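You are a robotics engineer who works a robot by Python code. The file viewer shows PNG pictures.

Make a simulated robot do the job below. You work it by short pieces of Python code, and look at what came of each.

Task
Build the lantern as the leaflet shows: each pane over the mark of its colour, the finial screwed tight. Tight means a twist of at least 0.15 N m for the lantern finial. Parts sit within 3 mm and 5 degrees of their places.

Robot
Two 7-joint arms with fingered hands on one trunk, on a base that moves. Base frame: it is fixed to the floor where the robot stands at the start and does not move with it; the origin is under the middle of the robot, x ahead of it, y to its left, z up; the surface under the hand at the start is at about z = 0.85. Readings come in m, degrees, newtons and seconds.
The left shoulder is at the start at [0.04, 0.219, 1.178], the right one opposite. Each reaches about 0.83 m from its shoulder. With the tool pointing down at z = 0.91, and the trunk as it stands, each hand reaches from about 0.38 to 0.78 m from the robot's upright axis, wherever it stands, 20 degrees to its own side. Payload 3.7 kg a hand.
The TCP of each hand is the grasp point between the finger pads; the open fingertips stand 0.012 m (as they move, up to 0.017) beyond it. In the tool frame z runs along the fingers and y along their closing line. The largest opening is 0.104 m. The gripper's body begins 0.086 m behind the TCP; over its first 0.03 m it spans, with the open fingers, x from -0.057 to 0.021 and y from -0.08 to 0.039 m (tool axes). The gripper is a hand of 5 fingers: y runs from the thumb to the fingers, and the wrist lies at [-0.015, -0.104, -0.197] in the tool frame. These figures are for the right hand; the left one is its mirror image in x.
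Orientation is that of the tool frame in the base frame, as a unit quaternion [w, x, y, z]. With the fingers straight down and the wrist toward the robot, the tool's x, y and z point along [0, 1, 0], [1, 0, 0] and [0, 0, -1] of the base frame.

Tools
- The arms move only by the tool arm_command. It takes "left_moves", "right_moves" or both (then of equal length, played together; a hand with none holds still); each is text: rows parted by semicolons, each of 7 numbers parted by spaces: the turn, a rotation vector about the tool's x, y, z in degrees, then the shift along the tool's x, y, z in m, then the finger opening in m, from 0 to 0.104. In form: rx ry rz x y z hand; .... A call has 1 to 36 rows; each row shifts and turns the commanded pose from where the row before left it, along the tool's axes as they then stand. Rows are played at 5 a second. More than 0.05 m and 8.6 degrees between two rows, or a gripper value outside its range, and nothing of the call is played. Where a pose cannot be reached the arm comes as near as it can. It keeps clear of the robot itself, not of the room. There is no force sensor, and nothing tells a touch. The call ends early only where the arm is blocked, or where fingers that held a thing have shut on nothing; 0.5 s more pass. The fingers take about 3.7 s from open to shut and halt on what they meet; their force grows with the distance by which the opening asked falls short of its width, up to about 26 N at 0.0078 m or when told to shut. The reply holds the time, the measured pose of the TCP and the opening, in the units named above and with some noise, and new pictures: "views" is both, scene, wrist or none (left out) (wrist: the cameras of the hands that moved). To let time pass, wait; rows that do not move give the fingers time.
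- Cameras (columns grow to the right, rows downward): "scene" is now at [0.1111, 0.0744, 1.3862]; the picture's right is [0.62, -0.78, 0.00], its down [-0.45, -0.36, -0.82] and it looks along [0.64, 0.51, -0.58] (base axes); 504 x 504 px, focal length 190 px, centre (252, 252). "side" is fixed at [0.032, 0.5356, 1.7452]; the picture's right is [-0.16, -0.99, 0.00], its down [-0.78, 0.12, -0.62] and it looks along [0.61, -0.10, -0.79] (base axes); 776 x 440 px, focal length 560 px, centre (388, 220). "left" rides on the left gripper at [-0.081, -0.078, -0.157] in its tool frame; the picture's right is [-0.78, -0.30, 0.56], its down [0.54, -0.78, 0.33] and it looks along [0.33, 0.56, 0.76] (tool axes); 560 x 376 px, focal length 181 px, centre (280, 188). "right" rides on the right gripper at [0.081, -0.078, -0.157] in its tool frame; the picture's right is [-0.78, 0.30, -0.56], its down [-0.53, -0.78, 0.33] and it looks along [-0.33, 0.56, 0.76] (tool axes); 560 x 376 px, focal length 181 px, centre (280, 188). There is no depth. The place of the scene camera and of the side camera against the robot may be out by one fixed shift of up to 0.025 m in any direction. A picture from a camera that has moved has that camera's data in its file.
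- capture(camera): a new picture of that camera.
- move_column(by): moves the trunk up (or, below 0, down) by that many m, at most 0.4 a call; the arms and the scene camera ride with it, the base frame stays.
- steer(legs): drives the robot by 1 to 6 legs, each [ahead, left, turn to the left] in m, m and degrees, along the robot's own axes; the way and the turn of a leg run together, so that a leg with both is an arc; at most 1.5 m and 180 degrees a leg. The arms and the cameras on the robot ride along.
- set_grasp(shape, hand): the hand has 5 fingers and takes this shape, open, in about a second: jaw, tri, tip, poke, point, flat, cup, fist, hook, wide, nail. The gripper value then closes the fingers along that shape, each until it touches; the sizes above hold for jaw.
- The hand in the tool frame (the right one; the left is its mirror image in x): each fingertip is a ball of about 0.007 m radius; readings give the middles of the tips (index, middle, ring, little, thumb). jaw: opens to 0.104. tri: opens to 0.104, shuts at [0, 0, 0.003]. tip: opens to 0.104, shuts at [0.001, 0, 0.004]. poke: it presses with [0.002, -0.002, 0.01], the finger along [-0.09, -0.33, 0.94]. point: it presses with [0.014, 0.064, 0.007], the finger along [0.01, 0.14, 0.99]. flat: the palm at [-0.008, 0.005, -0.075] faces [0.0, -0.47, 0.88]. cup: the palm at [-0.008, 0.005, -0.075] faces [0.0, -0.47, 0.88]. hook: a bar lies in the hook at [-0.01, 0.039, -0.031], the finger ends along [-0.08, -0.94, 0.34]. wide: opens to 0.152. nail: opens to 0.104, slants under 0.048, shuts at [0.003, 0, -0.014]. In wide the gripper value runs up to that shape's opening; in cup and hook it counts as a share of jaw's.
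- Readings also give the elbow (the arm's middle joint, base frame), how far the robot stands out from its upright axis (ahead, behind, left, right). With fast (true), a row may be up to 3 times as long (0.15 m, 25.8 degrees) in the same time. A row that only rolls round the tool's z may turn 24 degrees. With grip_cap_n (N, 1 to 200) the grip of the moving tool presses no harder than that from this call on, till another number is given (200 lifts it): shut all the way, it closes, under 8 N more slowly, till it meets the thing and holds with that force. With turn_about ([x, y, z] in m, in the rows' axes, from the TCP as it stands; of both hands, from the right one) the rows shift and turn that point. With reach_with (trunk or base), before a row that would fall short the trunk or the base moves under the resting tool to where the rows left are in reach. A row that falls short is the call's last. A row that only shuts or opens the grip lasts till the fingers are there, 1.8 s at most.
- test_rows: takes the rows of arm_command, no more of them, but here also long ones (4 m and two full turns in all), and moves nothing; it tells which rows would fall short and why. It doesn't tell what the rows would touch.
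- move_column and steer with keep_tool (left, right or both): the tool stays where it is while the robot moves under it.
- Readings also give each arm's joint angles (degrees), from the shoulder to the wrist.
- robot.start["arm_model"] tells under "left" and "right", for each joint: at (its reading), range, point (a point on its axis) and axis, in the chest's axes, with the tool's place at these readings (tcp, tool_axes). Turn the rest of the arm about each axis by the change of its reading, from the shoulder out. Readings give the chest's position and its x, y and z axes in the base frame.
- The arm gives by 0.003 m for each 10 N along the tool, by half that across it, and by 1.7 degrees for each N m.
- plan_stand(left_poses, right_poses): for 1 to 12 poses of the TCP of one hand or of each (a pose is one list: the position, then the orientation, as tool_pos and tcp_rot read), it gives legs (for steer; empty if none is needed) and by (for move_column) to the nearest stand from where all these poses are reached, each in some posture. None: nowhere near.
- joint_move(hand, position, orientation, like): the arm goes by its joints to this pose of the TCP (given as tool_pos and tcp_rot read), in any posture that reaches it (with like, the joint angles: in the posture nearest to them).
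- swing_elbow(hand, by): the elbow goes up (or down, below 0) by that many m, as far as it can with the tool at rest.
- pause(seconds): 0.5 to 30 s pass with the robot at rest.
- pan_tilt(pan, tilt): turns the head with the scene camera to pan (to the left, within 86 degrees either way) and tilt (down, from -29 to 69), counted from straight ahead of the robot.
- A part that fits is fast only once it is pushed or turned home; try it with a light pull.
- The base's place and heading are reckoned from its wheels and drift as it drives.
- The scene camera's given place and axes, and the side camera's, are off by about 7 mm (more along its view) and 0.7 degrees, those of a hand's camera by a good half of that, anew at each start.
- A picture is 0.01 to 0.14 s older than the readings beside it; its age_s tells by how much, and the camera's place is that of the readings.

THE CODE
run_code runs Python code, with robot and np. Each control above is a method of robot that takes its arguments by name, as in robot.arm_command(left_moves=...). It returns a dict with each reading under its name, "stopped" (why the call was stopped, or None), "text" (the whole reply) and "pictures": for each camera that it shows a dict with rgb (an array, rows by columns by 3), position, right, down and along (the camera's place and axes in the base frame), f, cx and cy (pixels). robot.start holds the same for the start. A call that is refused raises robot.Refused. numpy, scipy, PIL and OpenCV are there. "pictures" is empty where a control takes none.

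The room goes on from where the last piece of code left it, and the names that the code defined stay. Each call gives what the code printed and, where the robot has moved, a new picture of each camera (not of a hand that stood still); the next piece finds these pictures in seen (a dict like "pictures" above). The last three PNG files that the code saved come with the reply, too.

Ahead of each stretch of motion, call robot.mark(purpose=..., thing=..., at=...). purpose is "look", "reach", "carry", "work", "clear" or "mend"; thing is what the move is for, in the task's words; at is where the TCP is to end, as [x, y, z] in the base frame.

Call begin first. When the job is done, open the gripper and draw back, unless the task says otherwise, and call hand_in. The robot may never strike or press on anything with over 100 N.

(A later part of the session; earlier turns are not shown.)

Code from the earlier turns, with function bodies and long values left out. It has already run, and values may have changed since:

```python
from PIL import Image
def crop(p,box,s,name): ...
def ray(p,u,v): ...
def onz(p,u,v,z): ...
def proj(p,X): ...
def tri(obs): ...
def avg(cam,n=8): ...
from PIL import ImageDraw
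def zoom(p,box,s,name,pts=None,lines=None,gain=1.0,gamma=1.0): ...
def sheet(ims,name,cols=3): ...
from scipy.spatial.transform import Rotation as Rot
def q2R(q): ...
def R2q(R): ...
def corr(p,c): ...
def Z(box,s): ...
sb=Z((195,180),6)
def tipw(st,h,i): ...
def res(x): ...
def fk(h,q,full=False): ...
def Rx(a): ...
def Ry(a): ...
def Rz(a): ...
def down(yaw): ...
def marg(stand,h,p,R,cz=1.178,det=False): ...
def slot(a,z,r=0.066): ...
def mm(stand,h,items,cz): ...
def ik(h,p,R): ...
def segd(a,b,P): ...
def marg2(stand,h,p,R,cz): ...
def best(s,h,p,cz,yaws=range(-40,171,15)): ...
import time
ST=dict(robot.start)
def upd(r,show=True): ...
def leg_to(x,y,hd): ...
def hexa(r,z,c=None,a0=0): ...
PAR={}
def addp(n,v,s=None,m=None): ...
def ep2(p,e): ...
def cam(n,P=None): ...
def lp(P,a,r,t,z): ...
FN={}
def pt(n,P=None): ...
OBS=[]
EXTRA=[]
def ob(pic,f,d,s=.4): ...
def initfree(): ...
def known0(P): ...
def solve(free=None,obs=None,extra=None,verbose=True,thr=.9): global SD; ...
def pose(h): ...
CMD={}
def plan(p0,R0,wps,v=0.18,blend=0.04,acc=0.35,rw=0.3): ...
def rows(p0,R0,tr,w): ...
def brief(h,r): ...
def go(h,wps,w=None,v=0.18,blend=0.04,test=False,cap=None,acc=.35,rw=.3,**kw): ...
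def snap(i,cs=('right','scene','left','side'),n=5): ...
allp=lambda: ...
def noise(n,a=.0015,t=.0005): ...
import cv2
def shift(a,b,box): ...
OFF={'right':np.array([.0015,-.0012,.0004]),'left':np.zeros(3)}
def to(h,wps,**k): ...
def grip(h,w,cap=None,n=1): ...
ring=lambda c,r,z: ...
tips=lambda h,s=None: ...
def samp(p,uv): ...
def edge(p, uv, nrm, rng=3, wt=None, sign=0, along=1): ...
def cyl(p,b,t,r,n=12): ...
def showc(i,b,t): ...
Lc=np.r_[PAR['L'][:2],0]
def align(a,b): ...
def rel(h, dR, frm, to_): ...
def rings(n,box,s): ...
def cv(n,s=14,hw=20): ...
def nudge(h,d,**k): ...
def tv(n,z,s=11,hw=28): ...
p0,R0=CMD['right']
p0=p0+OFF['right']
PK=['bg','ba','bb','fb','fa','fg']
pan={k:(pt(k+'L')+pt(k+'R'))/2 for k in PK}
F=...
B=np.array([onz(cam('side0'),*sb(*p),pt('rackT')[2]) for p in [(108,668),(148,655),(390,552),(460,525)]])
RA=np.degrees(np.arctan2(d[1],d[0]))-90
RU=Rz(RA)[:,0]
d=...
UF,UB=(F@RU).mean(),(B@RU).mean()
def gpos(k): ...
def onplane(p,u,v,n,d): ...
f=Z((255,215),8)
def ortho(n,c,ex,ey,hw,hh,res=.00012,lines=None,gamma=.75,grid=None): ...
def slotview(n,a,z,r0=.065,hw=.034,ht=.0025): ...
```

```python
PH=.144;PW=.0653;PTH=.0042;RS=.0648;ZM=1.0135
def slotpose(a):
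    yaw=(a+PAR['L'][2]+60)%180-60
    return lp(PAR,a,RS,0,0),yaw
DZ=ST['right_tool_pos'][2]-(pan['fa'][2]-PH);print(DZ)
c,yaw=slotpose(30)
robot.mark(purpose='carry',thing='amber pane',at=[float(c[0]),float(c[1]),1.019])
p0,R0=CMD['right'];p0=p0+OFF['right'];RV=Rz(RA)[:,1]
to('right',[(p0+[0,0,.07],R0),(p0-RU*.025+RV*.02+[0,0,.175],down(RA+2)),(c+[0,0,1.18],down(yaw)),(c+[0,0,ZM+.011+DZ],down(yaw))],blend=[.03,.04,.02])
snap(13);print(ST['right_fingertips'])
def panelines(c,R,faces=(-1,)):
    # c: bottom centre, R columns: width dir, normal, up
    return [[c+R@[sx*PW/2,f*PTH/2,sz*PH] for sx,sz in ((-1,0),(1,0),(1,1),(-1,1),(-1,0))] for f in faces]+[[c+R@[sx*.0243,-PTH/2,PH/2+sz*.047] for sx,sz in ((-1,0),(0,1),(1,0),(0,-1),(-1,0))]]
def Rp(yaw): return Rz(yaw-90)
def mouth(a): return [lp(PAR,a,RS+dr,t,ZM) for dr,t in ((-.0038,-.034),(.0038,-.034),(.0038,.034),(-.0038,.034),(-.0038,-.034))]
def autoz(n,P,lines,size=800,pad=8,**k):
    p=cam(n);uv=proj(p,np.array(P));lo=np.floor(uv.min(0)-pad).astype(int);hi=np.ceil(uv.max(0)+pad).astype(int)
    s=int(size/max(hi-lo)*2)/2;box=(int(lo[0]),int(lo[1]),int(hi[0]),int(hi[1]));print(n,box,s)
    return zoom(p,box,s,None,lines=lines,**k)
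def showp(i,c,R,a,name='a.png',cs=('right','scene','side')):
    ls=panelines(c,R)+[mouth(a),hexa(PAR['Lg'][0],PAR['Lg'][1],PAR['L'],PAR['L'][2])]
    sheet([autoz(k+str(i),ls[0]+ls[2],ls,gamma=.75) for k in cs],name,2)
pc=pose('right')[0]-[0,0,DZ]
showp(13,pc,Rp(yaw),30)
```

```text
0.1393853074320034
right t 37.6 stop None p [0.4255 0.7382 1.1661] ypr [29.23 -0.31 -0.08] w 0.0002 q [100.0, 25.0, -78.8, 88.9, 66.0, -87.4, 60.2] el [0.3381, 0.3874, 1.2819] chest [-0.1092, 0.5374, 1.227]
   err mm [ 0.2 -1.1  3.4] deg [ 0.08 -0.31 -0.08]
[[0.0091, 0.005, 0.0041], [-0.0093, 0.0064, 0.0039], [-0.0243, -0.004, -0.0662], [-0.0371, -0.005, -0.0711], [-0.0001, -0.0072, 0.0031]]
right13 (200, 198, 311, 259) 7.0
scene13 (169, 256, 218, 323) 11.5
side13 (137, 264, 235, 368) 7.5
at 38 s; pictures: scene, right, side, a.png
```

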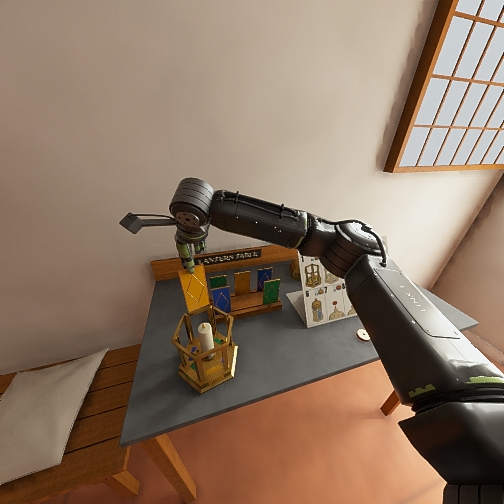

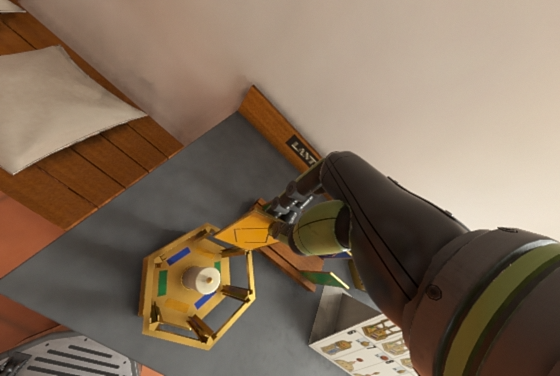

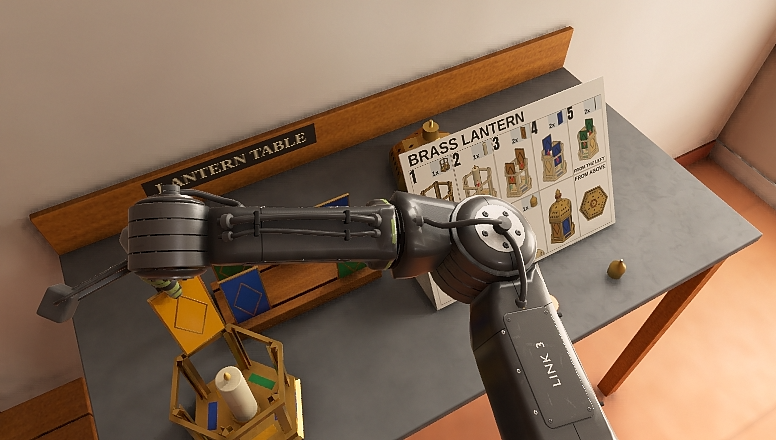

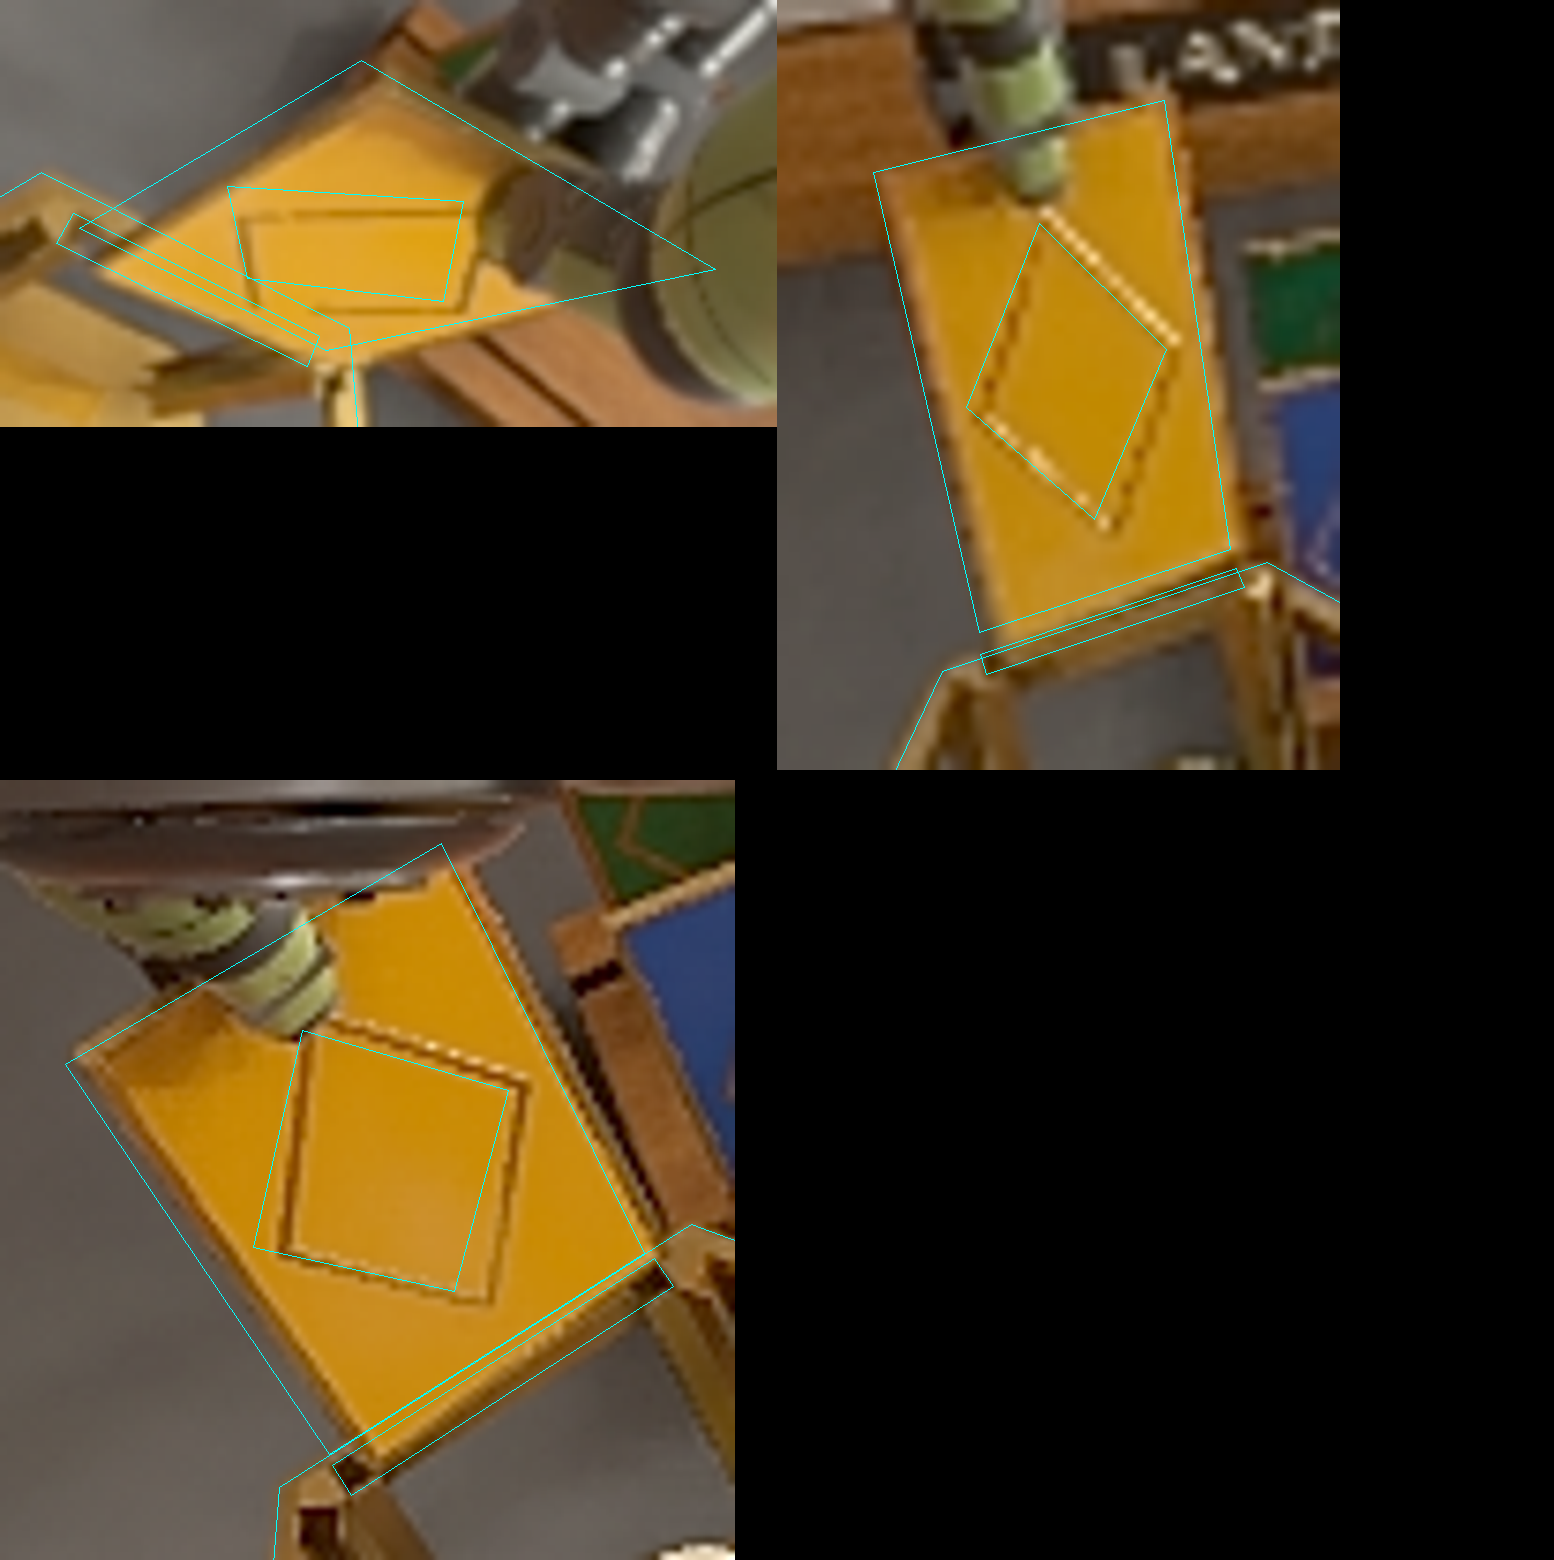

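```python
def lant_edges(P,campos):
    g=P['Lg'];E=[]
    for k in range(6):
        a=30+60*k;n=Rz(a+P['L'][2])[:,0]
        A,B=pt('rail%d'%k,P),pt('rail%d'%((k+1)%6),P)
        if (campos-A)@n<0.01: E+= [(A+(B-A)*t,B-A,'r') for t in np.linspace(.2,.8,7)]
        if a%180!=30:
            for s,e,m in (('i-','i+',4),('o-','o+',4),('i-','o-',1),('i+','o+',1)):
                A,B=pt('m%d%s'%(a,s),P),pt('m%d%s'%(a,e),P)
                E+=[(A+(B-A)*t,B-A,'m') for t in ((.2,.4,.6,.8) if m==4 else (.4,.6))]
    return E
def edge_obs(n,model,rng=1.5,thr=12,sig=.45):
    p=cam(n);cpz=p['position'].copy();E=model(PAR,cpz);X=np.array([e[0] for e in E]);D=np.array([e[1] for e in E])
    uv=proj(p,X);t=proj(p,X+D*.01)-uv;t/=np.linalg.norm(t,axis=1)[:,None];nr=np.stack([-t[:,1],t[:,0]],1)
    s,g=edge(p,uv,nr,rng,along=.7);H,W=p['rgb'].shape[:2]
    ok=(g>thr)&(np.abs(s)<rng-.1)&(uv[:,0]>3)&(uv[:,0]<W-3)&(uv[:,1]>3)&(uv[:,1]<H-3)
    tgt=uv+nr*s[:,None]
    fn=lambda P:(((proj(cam(n,P),np.array([e[0] for e in model(P,cpz)]))-tgt)*nr).sum(1)/sig)[ok]
    return fn,tgt[ok]
def refcam(n):
    if 'n_'+n not in PAR: noise(n,.0015,.0007)
    for it in range(2):
        fn,t=edge_obs(n,lant_edges);r0=fn(PAR);solve(['n_'+n],[],[fn],False)
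    r=fn(PAR)*.45;print(n,'edges',len(r),'med',np.median(np.abs(r)).round(2),'shift px',(proj(cam(n),Lc+[0,0,1.0])-proj(cam(n,{**PAR,'n_'+n:np.zeros(6)}),Lc+[0,0,1.0])).round(2))
for n in ('right13','scene13','side13'): refcam(n)
addp('dia',[.0243,.048,PH/2],[.001,.003,.001])
def ppose(P): return P['pane'][:3],Rot.from_rotvec(np.radians(P['pane'][3:])).as_matrix()@RP0
def pp(P,x,y,z): c,R=ppose(P);return c+R@[x,y,z]
for nm,(sx,sz) in dict(L=(-1,0),R=(1,0),T=(0,1),B=(0,-1)).items(): FN['d'+nm]=lambda P,sx=sx,sz=sz:pp(P,sx*P['dia'][0],-PTH/2,P['dia'][2]+sz*P['dia'][1])
for nm,(sx,sz) in dict(BL=(-1,0),BR=(1,0),TL=(-1,1),TR=(1,1)).items(): FN['c'+nm]=lambda P,sx=sx,sz=sz:pp(P,sx*PW/2,-PTH/2*(1-sz),sz*PH)
def rawp(i,a,cs=('right','scene','side'),name='a.png'):
    c=pose('right')[0]-[0,0,DZ];ls=panelines(c,Rp(slotpose(a)[1]))+[mouth(a)]
    global BOX;BOX={};ims=[]
    for j,k in enumerate(cs):
        p=cam(k+str(i));uv=proj(p,np.array(ls[0]+ls[2]));m=((uv.min(0)+uv.max(0))/2).round().astype(int);hw={'right':56,'scene':45,'side':75,'left':75}[k]
        box=(m[0]-hw,m[1]-hw,m[0]+hw,m[1]+hw);s=int(450/hw);ims.append(zoom(p,box,s,None,gamma=.75))
        BOX[k]=lambda x,y,box=box,s=s,j=j:(box[0]+(x-900*(j%2))/s,box[1]+(y-900*(j//2))/s)
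    ims.append(Image.new('RGB',(900,900)));sheet(ims,name,2)
rawp(13,30)
```

```text
right13 edges 80 med 0.19 shift px [ 0.94 -0.52]
scene13 edges 52 med 0.18 shift px [-0.18  0.03]
side13 edges 45 med 0.13 shift px [-0.3  -0.04]
at 38 s; pictures: a.png
```

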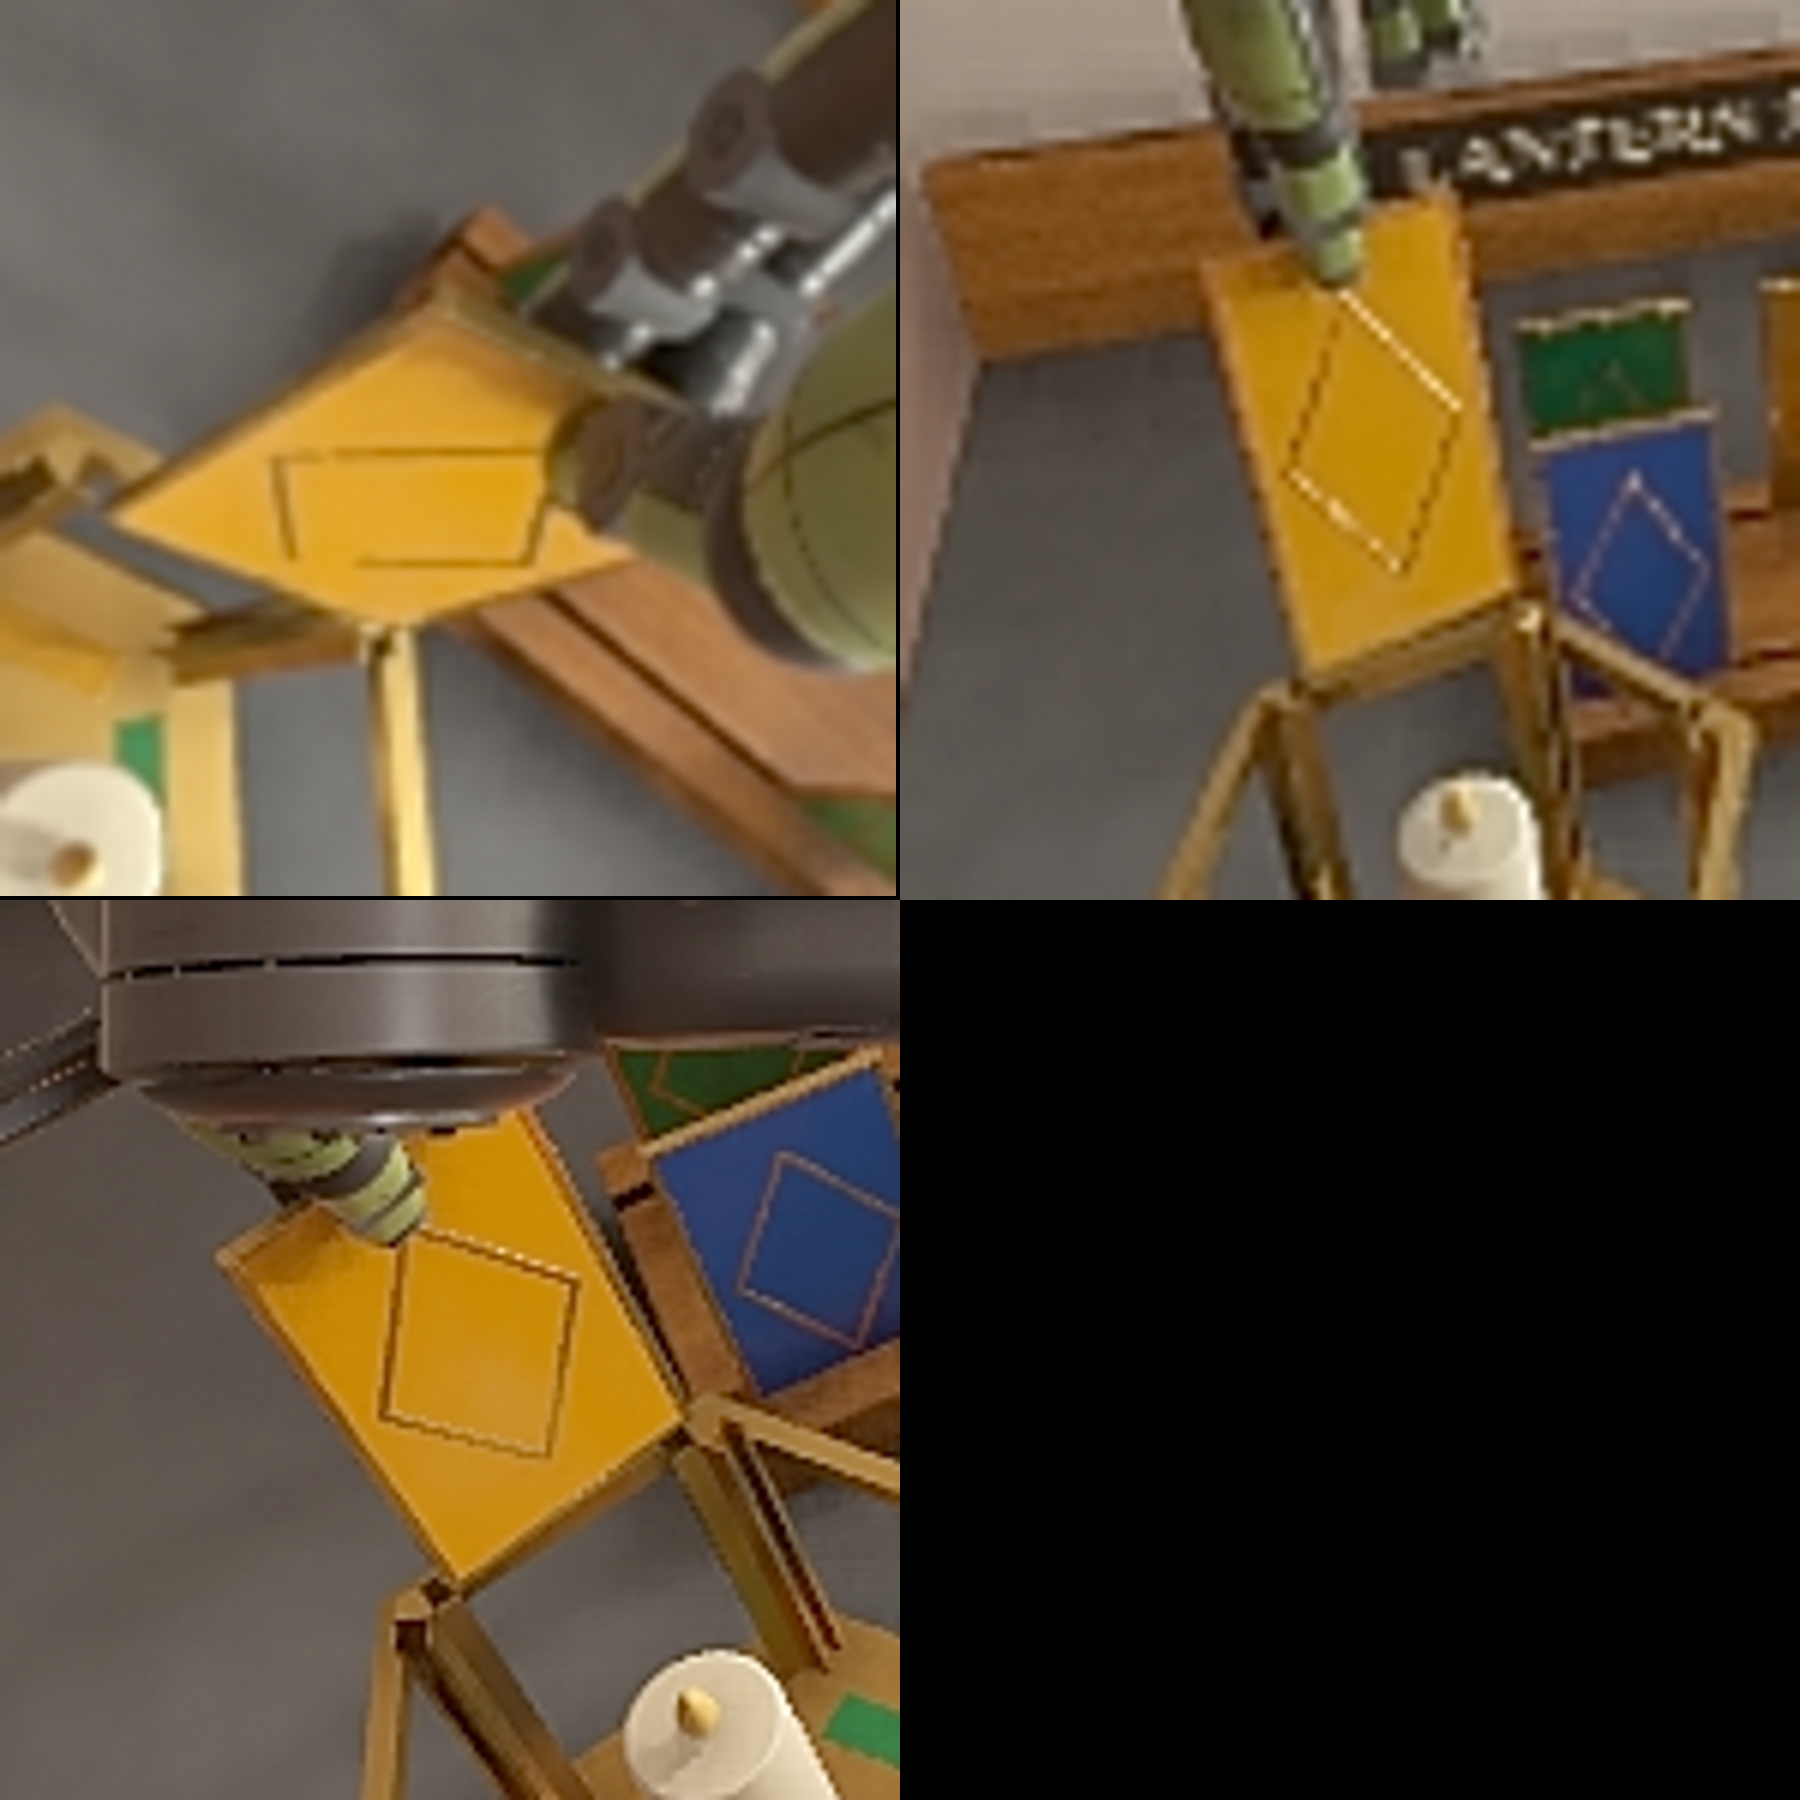

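```python
def fitpane(i,a,picks,free=('pane',)):
    global RP0
    c,yaw=slotpose(a);RP0=Rp(yaw);p=pose('right')[0]
    addp('pane',[*(p-[0,0,DZ]),0,0,0],[.02,.02,.001,5,5,5])
    obs=[(k+str(i),n,np.array(BOX[k](*uv)),.25 if n[0]=='d' else .5) for k in picks for n,uv in picks[k].items()]
    solve(list(free),obs,[],True,.6);return report(i,a)
def report(i,a):
    c,yaw=slotpose(a);p,Rt=pose('right');b,R=ppose(PAR)
    print('bottom vs slot (t,n) mm',((RP0.T@(b-c))*1000)[:2].round(2),'z',b[2].round(4),'sd',(SD['pane'][:3]*1000).round(2),SD['pane'][3:].round(2))
    print('tilt (about t,n,z)',(RP0.T@PAR['pane'][3:]).round(2),'top in tool mm',(Rt.T@(b+R[:,2]*PH-p)*1000).round(1),'bottom in tool',(Rt.T@(b-p)*1000).round(1))
    return b,R
picks=dict(right=dict(dL=(276,458),dB=(295,562),dR=(530,564),dT=(558,450),cBL=(104,519),cBR=(392,631),cTL=(440,292)),
scene=dict(dT=(1345,292),dR=(1460,407),dB=(1402,574),dL=(1288,474),cBL=(1305,678),cBR=(1521,590),cTL=(1202,264),cTR=(1455,195)),
side=dict(dL=(383,1415),dR=(578,1279),dB=(549,1456),dT=(406,1227),cBL=(456,1582),cBR=(688,1416),cTL=(216,1256)))
b,R=fitpane(13,30,picks,('pane','dia'));print(PAR['dia'])
# joint refinement
for n in ('right7','right10'): refcam(n)
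pobs=[(k+'13',n,np.array(BOX[k](*uv)),.25 if n[0]=='d' else .5) for k in picks for n,uv in picks[k].items()]
EE=[edge_obs(n,lant_edges,sig=.7)[0] for n in ('right13','scene13','side13','right6','right7','right10','side0','scene1','right2')]
t0=time.time();solve(None,OBS+pobs,EXTRA+EE);print(time.time()-t0)
for k in ('right','L','Lg','dia','n_right13','n_right6','n_right7','n_right10'): print(k,PAR[k],SD[k])
b,R=report(13,30);Lc=np.r_[PAR['L'][:2],0]
showp(13,b,R,30)
sheet([slotview(n,a,ZM) for n,a in [('side13',30),('right13',30),('right13',210),('right13',270),('right13',150),('right13',90),('right11',330),('right6',210)]],'b.png',2)
```

```text
cost 19.501210120618303 53
  big right13 dT [ 0.8 -0.2]
  big scene13 cTR [-0.6 -0.9]
  big side13 cBL [-0.2  1.7]
  big side13 cBR [ 1.1 -0.3]
  big side13 cTL [0.7 1.1]
bottom vs slot (t,n) mm [ 4.12 -6.19] z 1.0275 sd [0.46 0.27 0.67] [0.19 0.31 0.49]
tilt (about t,n,z) [-2.17 -0.88  4.19] top in tool mm [-2.3 -1.  -5.3] bottom in tool [ -4.5  -7.1 138.6]
[0.0242 0.0498 0.0723]
right7 edges 51 med 0.2 shift px [0.34 0.19]
right10 edges 49 med 0.13 shift px [0.51 0.43]
cost 172.0769490600784 1099
  big side0 lBL [-1.   0.1]
  big scene1 rail3 [-1.2  0.7]
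  big scene1 rail1 [-1.2  0.8]
  big left1 floor3 [ 1.1 -0.3]
  big right3 rail5 [0.1 1.2]
  big right3 bgL [ 0.3 -1.3]
  big scene13 cTR [-0.7 -0.9]
  big side13 cBL [-0.2  1.4]
  big side13 cBR [ 1.1 -0.5]
6.488609790802002
right [-0.0028 -0.0014  0.0061  0.0009 -0.0012  0.0012] [0.0015 0.0015 0.0016 0.001  0.0011 0.0012]
L [ 0.3694  0.7057 -0.6968] [0.0011 0.001  0.1222]
Lg [0.0881 1.0044 0.0895 0.8797 0.0974 0.8574 0.0445 0.0578 0.0218] [0.0002 0.0012 0.0005 0.0012 0.0003 0.0013 0.0001 0.0002 0.0001]
dia [0.0242 0.0496 0.0719] [0.0002 0.0005 0.0006]
n_right13 [-0.0003 -0.0014  0.0001 -0.0007  0.0002 -0.0001] [0.0013 0.0017 0.0014 0.0006 0.0005 0.0005]
n_right6 [ 0.0005  0.      0.001   0.     -0.0001 -0.    ] [0.0012 0.0012 0.0016 0.0004 0.0004 0.0004]
n_right7 [-0.0003 -0.0001 -0.0004 -0.0002 -0.      0.0002] [0.0013 0.0014 0.0015 0.0005 0.0004 0.0004]
n_right10 [ 0.     -0.0002 -0.     -0.0003 -0.0002  0.0003] [0.0013 0.0014 0.0014 0.0005 0.0004 0.0004]
bottom vs slot (t,n) mm [ 4.3  -5.75] z 1.0268 sd [1.17 1.05 0.9 ] [0.18 0.3  0.48]
tilt (about t,n,z) [-2.35 -0.9   4.07] top in tool mm [-2.7  0.1 -4.5] bottom in tool [ -5.   -6.5 139.3]
right13 (201, 202, 314, 260) 7.0
scene13 (170, 255, 219, 323) 11.5
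side13 (140, 261, 235, 368) 7.0
at 38 s; pictures: a.png, b.png
```

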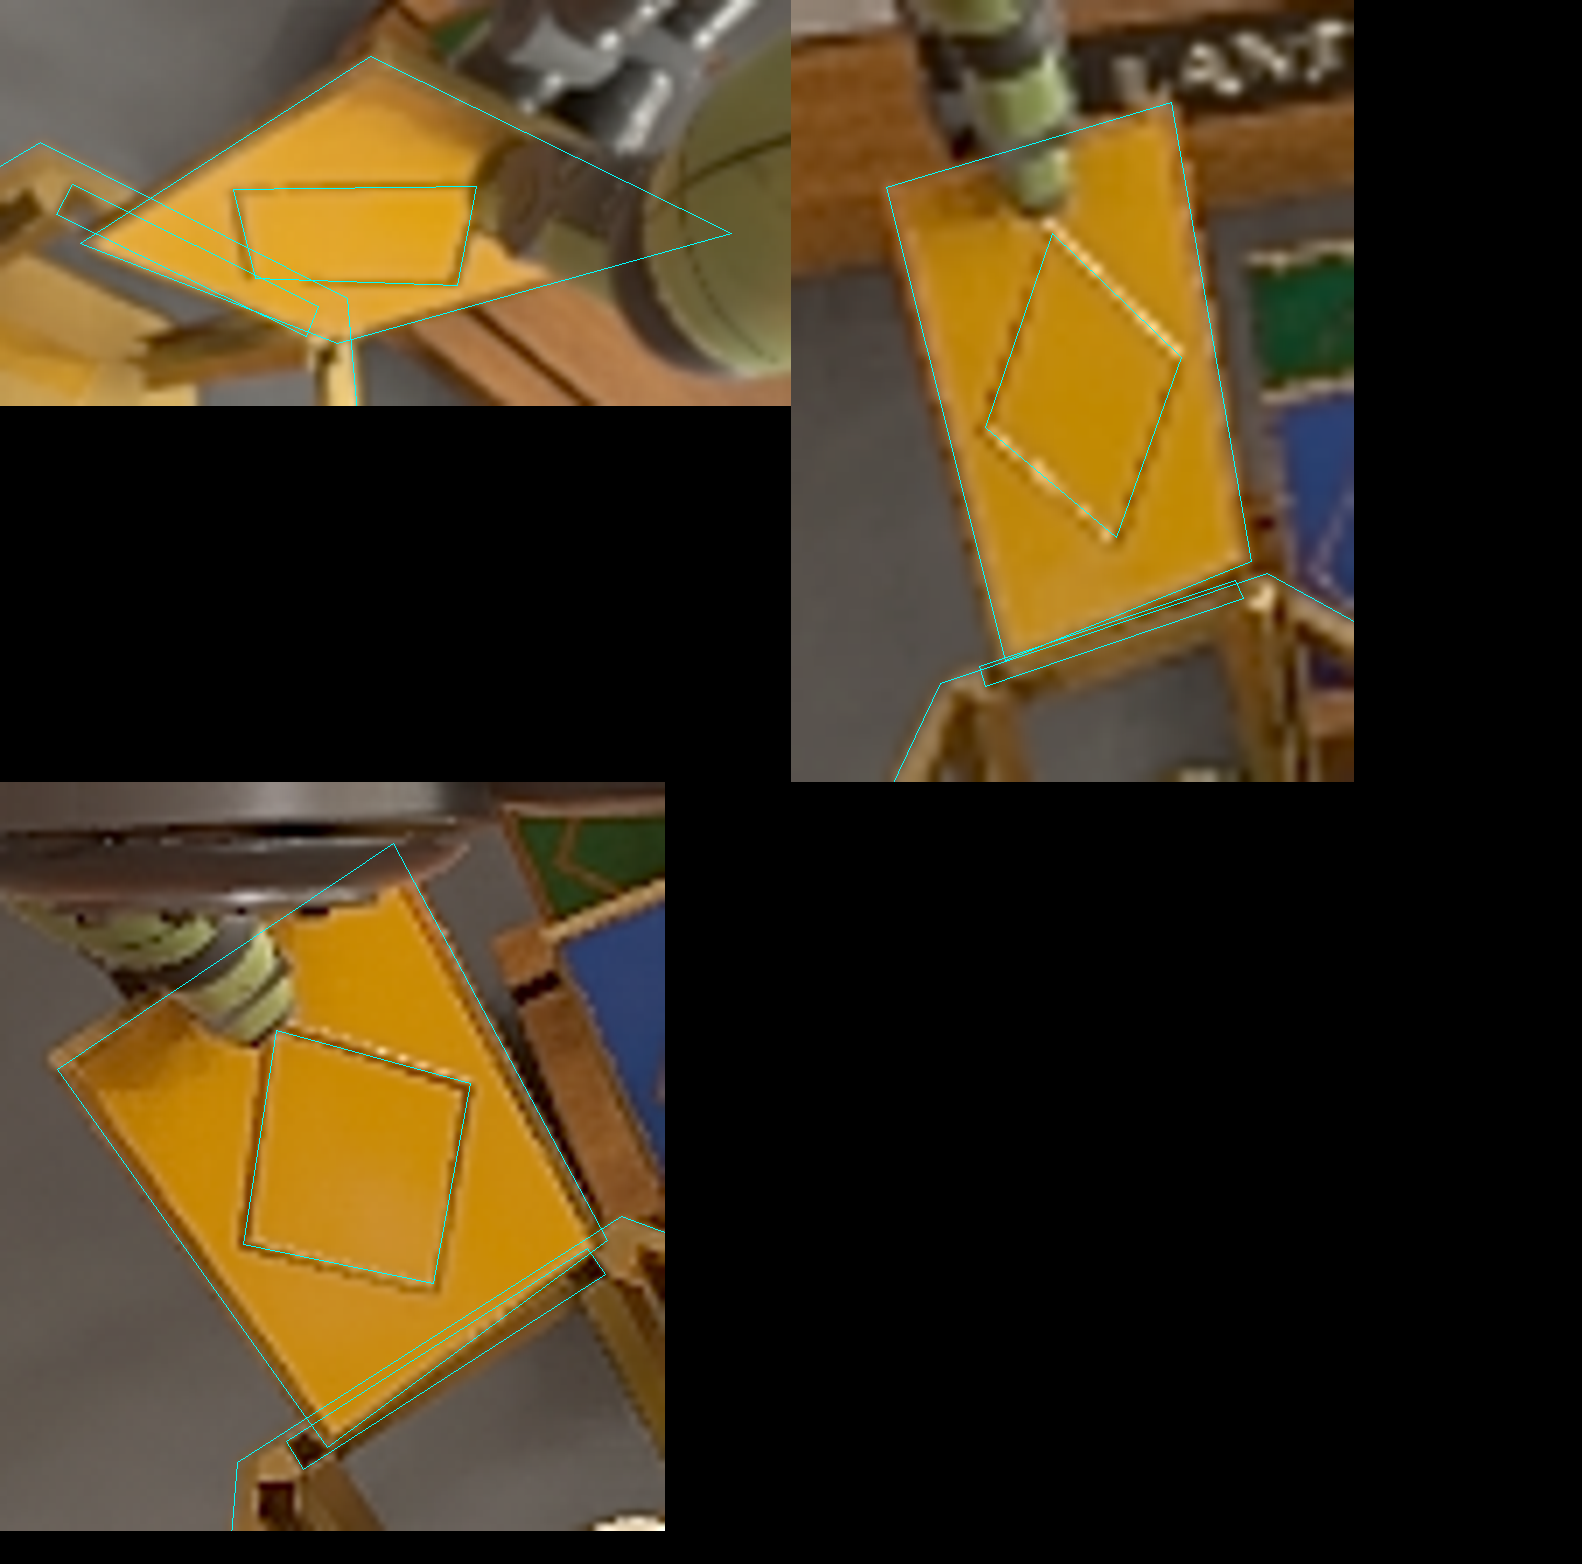

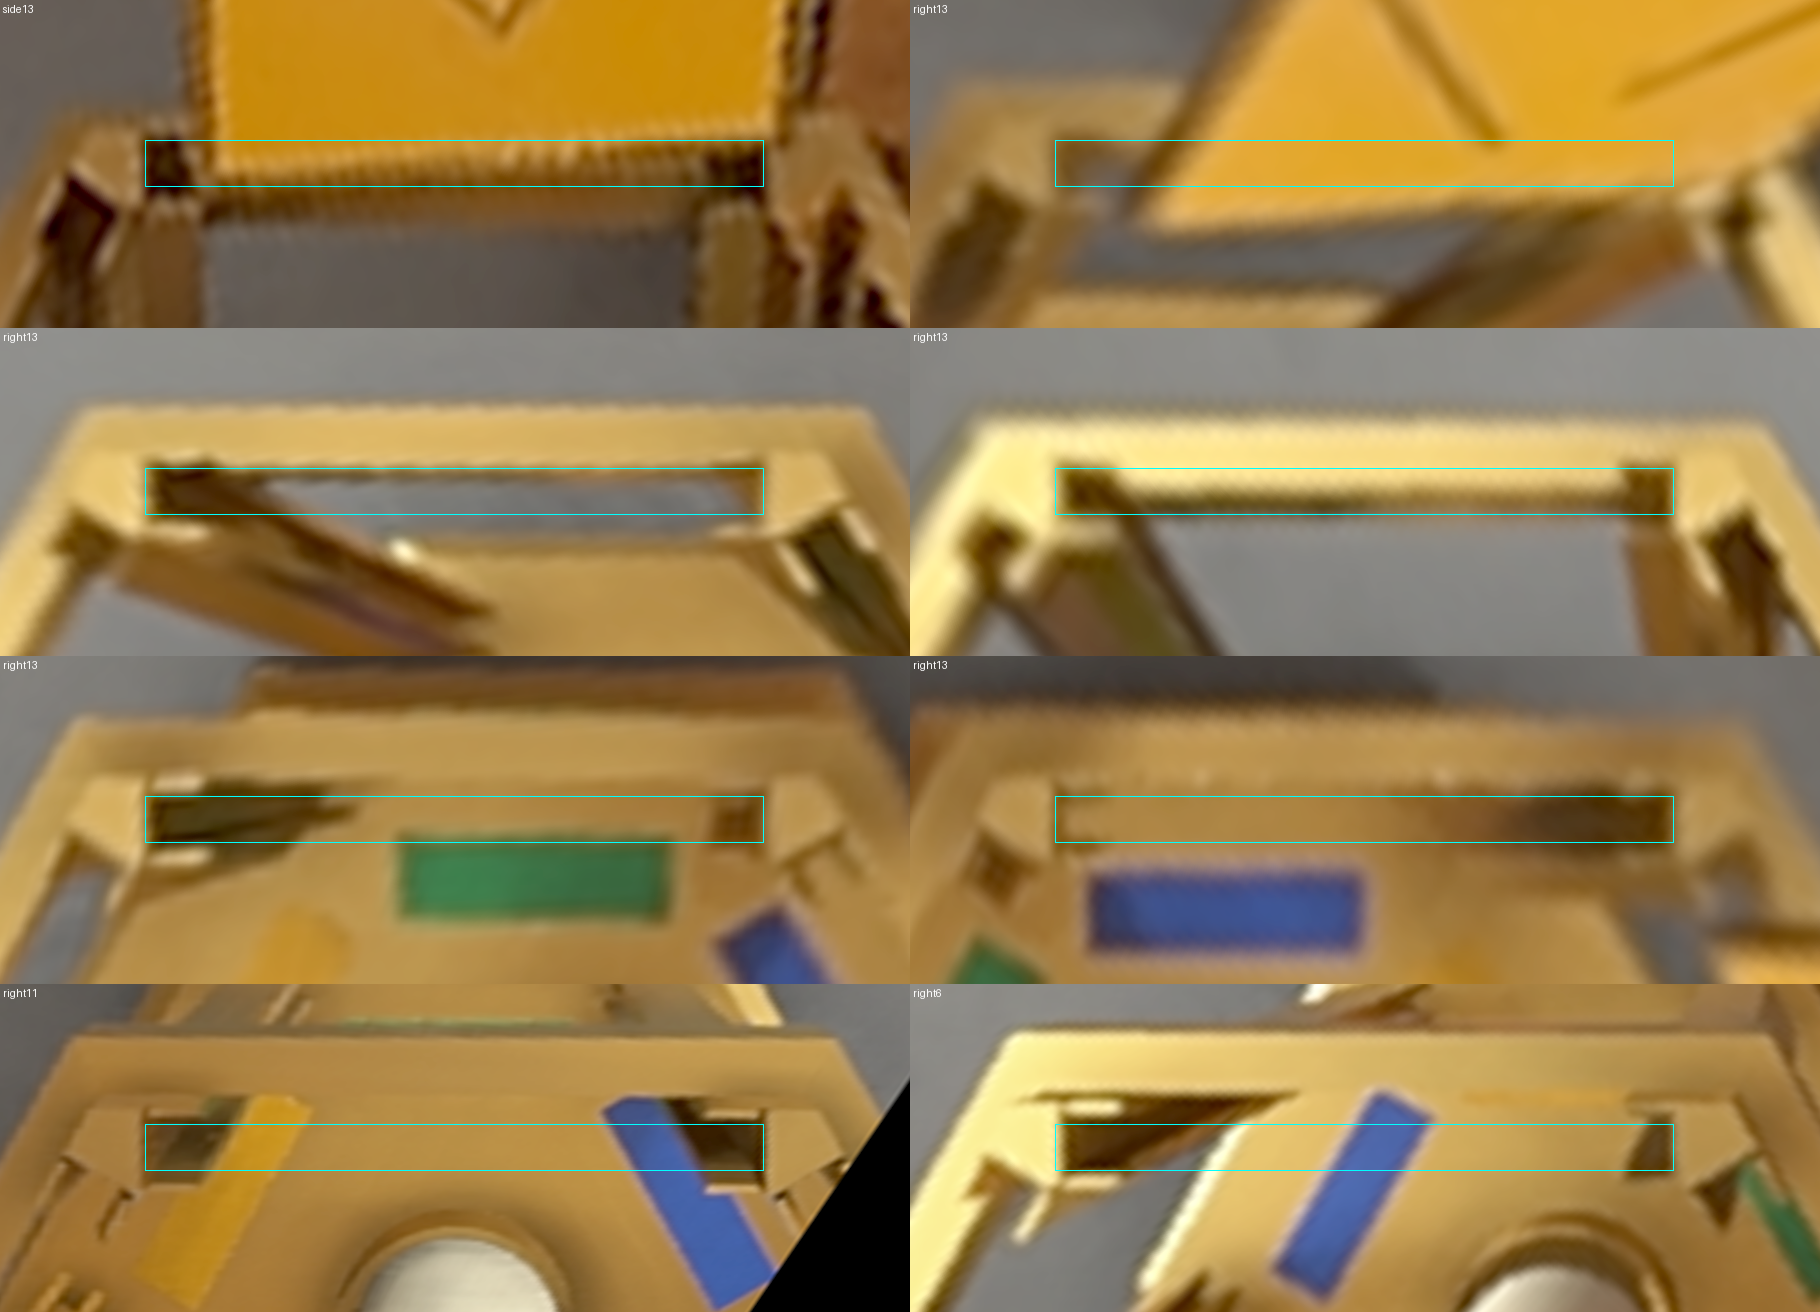

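```python
RS=.065;ZM=1.013;PW=.0648
def dia_pts(P,_=None):
    V=[pt('d'+k,P) for k in 'LTRBL']
    return [(V[j]+(V[j+1]-V[j])*t,V[j+1]-V[j]) for j in range(4) for t in np.linspace(.17,.83,9)]
def ridge_obs(n,rng=2.5,sig=.35):
    p=cam(n);E=dia_pts(PAR);X=np.array([e[0] for e in E]);D=np.array([e[1] for e in E])
    uv=proj(p,X);t=proj(p,X+D*.01)-uv;t/=np.linalg.norm(t,axis=1)[:,None];nr=np.stack([-t[:,1],t[:,0]],1)
    s=np.arange(-rng-2,rng+2.01,.125)
    I=np.mean([samp(p,uv[:,None]+s[None,:,None]*nr[:,None]+k*t[:,None]) for k in np.linspace(-1,1,5)],0)
    k=14;mid=I[:,k:-k];lo=I[:,:-2*k];hi=I[:,2*k:]
    sc=np.linalg.norm(mid-(lo+hi)/2,axis=2)-.8*np.linalg.norm(lo-hi,axis=2);ss=s[k:-k]
    off=[];ok=[]
    for j in range(len(X)):
        i=sc[j].argmax();seg=I[j,i:i+2*k+1];dv=np.linalg.norm(seg-np.linspace(seg[0],seg[-1],len(seg)),axis=1)**2
        off.append((dv*s[i:i+2*k+1]).sum()/max(dv.sum(),1e-6));ok.append(sc[j,i]>9 and abs(ss[i])<rng)
    off=np.array(off);ok=np.array(ok);tgt=uv+nr*off[:,None]
    return (lambda P:(((proj(cam(n,P),np.array([e[0] for e in dia_pts(P)]))-tgt)*nr).sum(1)/sig)[ok]),tgt[ok]
def autopane(i,a,cs=('right','scene','side'),init=None,rngs=(4,2.5,1.5)):
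    global RP0
    for k in cs: refcam(k+str(i))
    if init is not None:
        c,yaw=slotpose(a);RP0=Rp(yaw);p,Rt=pose('right');b=p+Rt@init[0];R=Rt@init[1]
        addp('pane',[*b,*np.degrees(Rot.from_matrix(R@RP0.T).as_rotvec())],[.01,.01,.001,4,4,4])
    for rg in rngs:
        fs=[ridge_obs(k+str(i),rg)[0] for k in cs];solve(['pane'],[],fs,False)
    print([(k,len(f(PAR)),float(np.median(np.abs(f(PAR)*.35)).round(2))) for k,f in zip(cs,fs)])
    return report(i,a)
def inhand(b,R): p,Rt=pose('right');return Rt.T@(b-p),Rt.T@R
IH=inhand(b,R)
b2,R2=autopane(13,30,init=IH)
c,yaw=slotpose(30)
go('right',[rel('right',RP0@R.T,b,c+[0,0,ZM+.0035])],v=.03)
snap(14)
b,R=autopane(14,30,init=IH)
showp(14,b,R,30)
```

```text
right13 edges 80 med 0.13 shift px [ 0.83 -0.38]
scene13 edges 52 med 0.21 shift px [-0.11 -0.07]
side13 edges 45 med 0.13 shift px [-0.17 -0.04]
[('right', 30, 0.1), ('scene', 36, 0.12), ('side', 36, 0.11)]
bottom vs slot (t,n) mm [ 3.85 -6.72] z 1.0273 sd [0.32 0.32 0.31] [0.23 0.23 0.48]
tilt (about t,n,z) [-2.44 -0.89  4.21] top in tool mm [-2.3 -0.4 -5.1] bottom in tool [ -4.5  -7.3 138.7]
right t 39.0 stop None p [0.424  0.7387 1.1549] ypr [25.31 -2.24  0.74] w 0.0002 q [98.8, 25.2, -79.8, 91.6, 62.2, -87.8, 66.6] el [0.3396, 0.3861, 1.2788] chest [-0.1093, 0.5374, 1.227]
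   err mm [-0.8 -2.5  2.3] deg [-0.25 -0.03  0.08]
right14 edges 73 med 0.13 shift px [0.41 0.55]
scene14 edges 50 med 0.2 shift px [0.1  0.19]
side14 edges 45 med 0.13 shift px [-0.17 -0.01]
[('right', 32, 0.13), ('scene', 32, 0.26), ('side', 36, 0.1)]
bottom vs slot (t,n) mm [-0.81 -1.68] z 1.0157 sd [0.31 0.32 0.3 ] [0.24 0.22 0.5 ]
tilt (about t,n,z) [-0.29 -0.2   0.17] top in tool mm [-0.6  0.6 -4.8] bottom in tool [ -3.1  -5.8 139. ]
right14 (203, 201, 314, 260) 7.0
scene14 (170, 260, 218, 324) 12.5
side14 (140, 270, 235, 368) 8.0
at 39 s; pictures: scene, right, side, a.png
```

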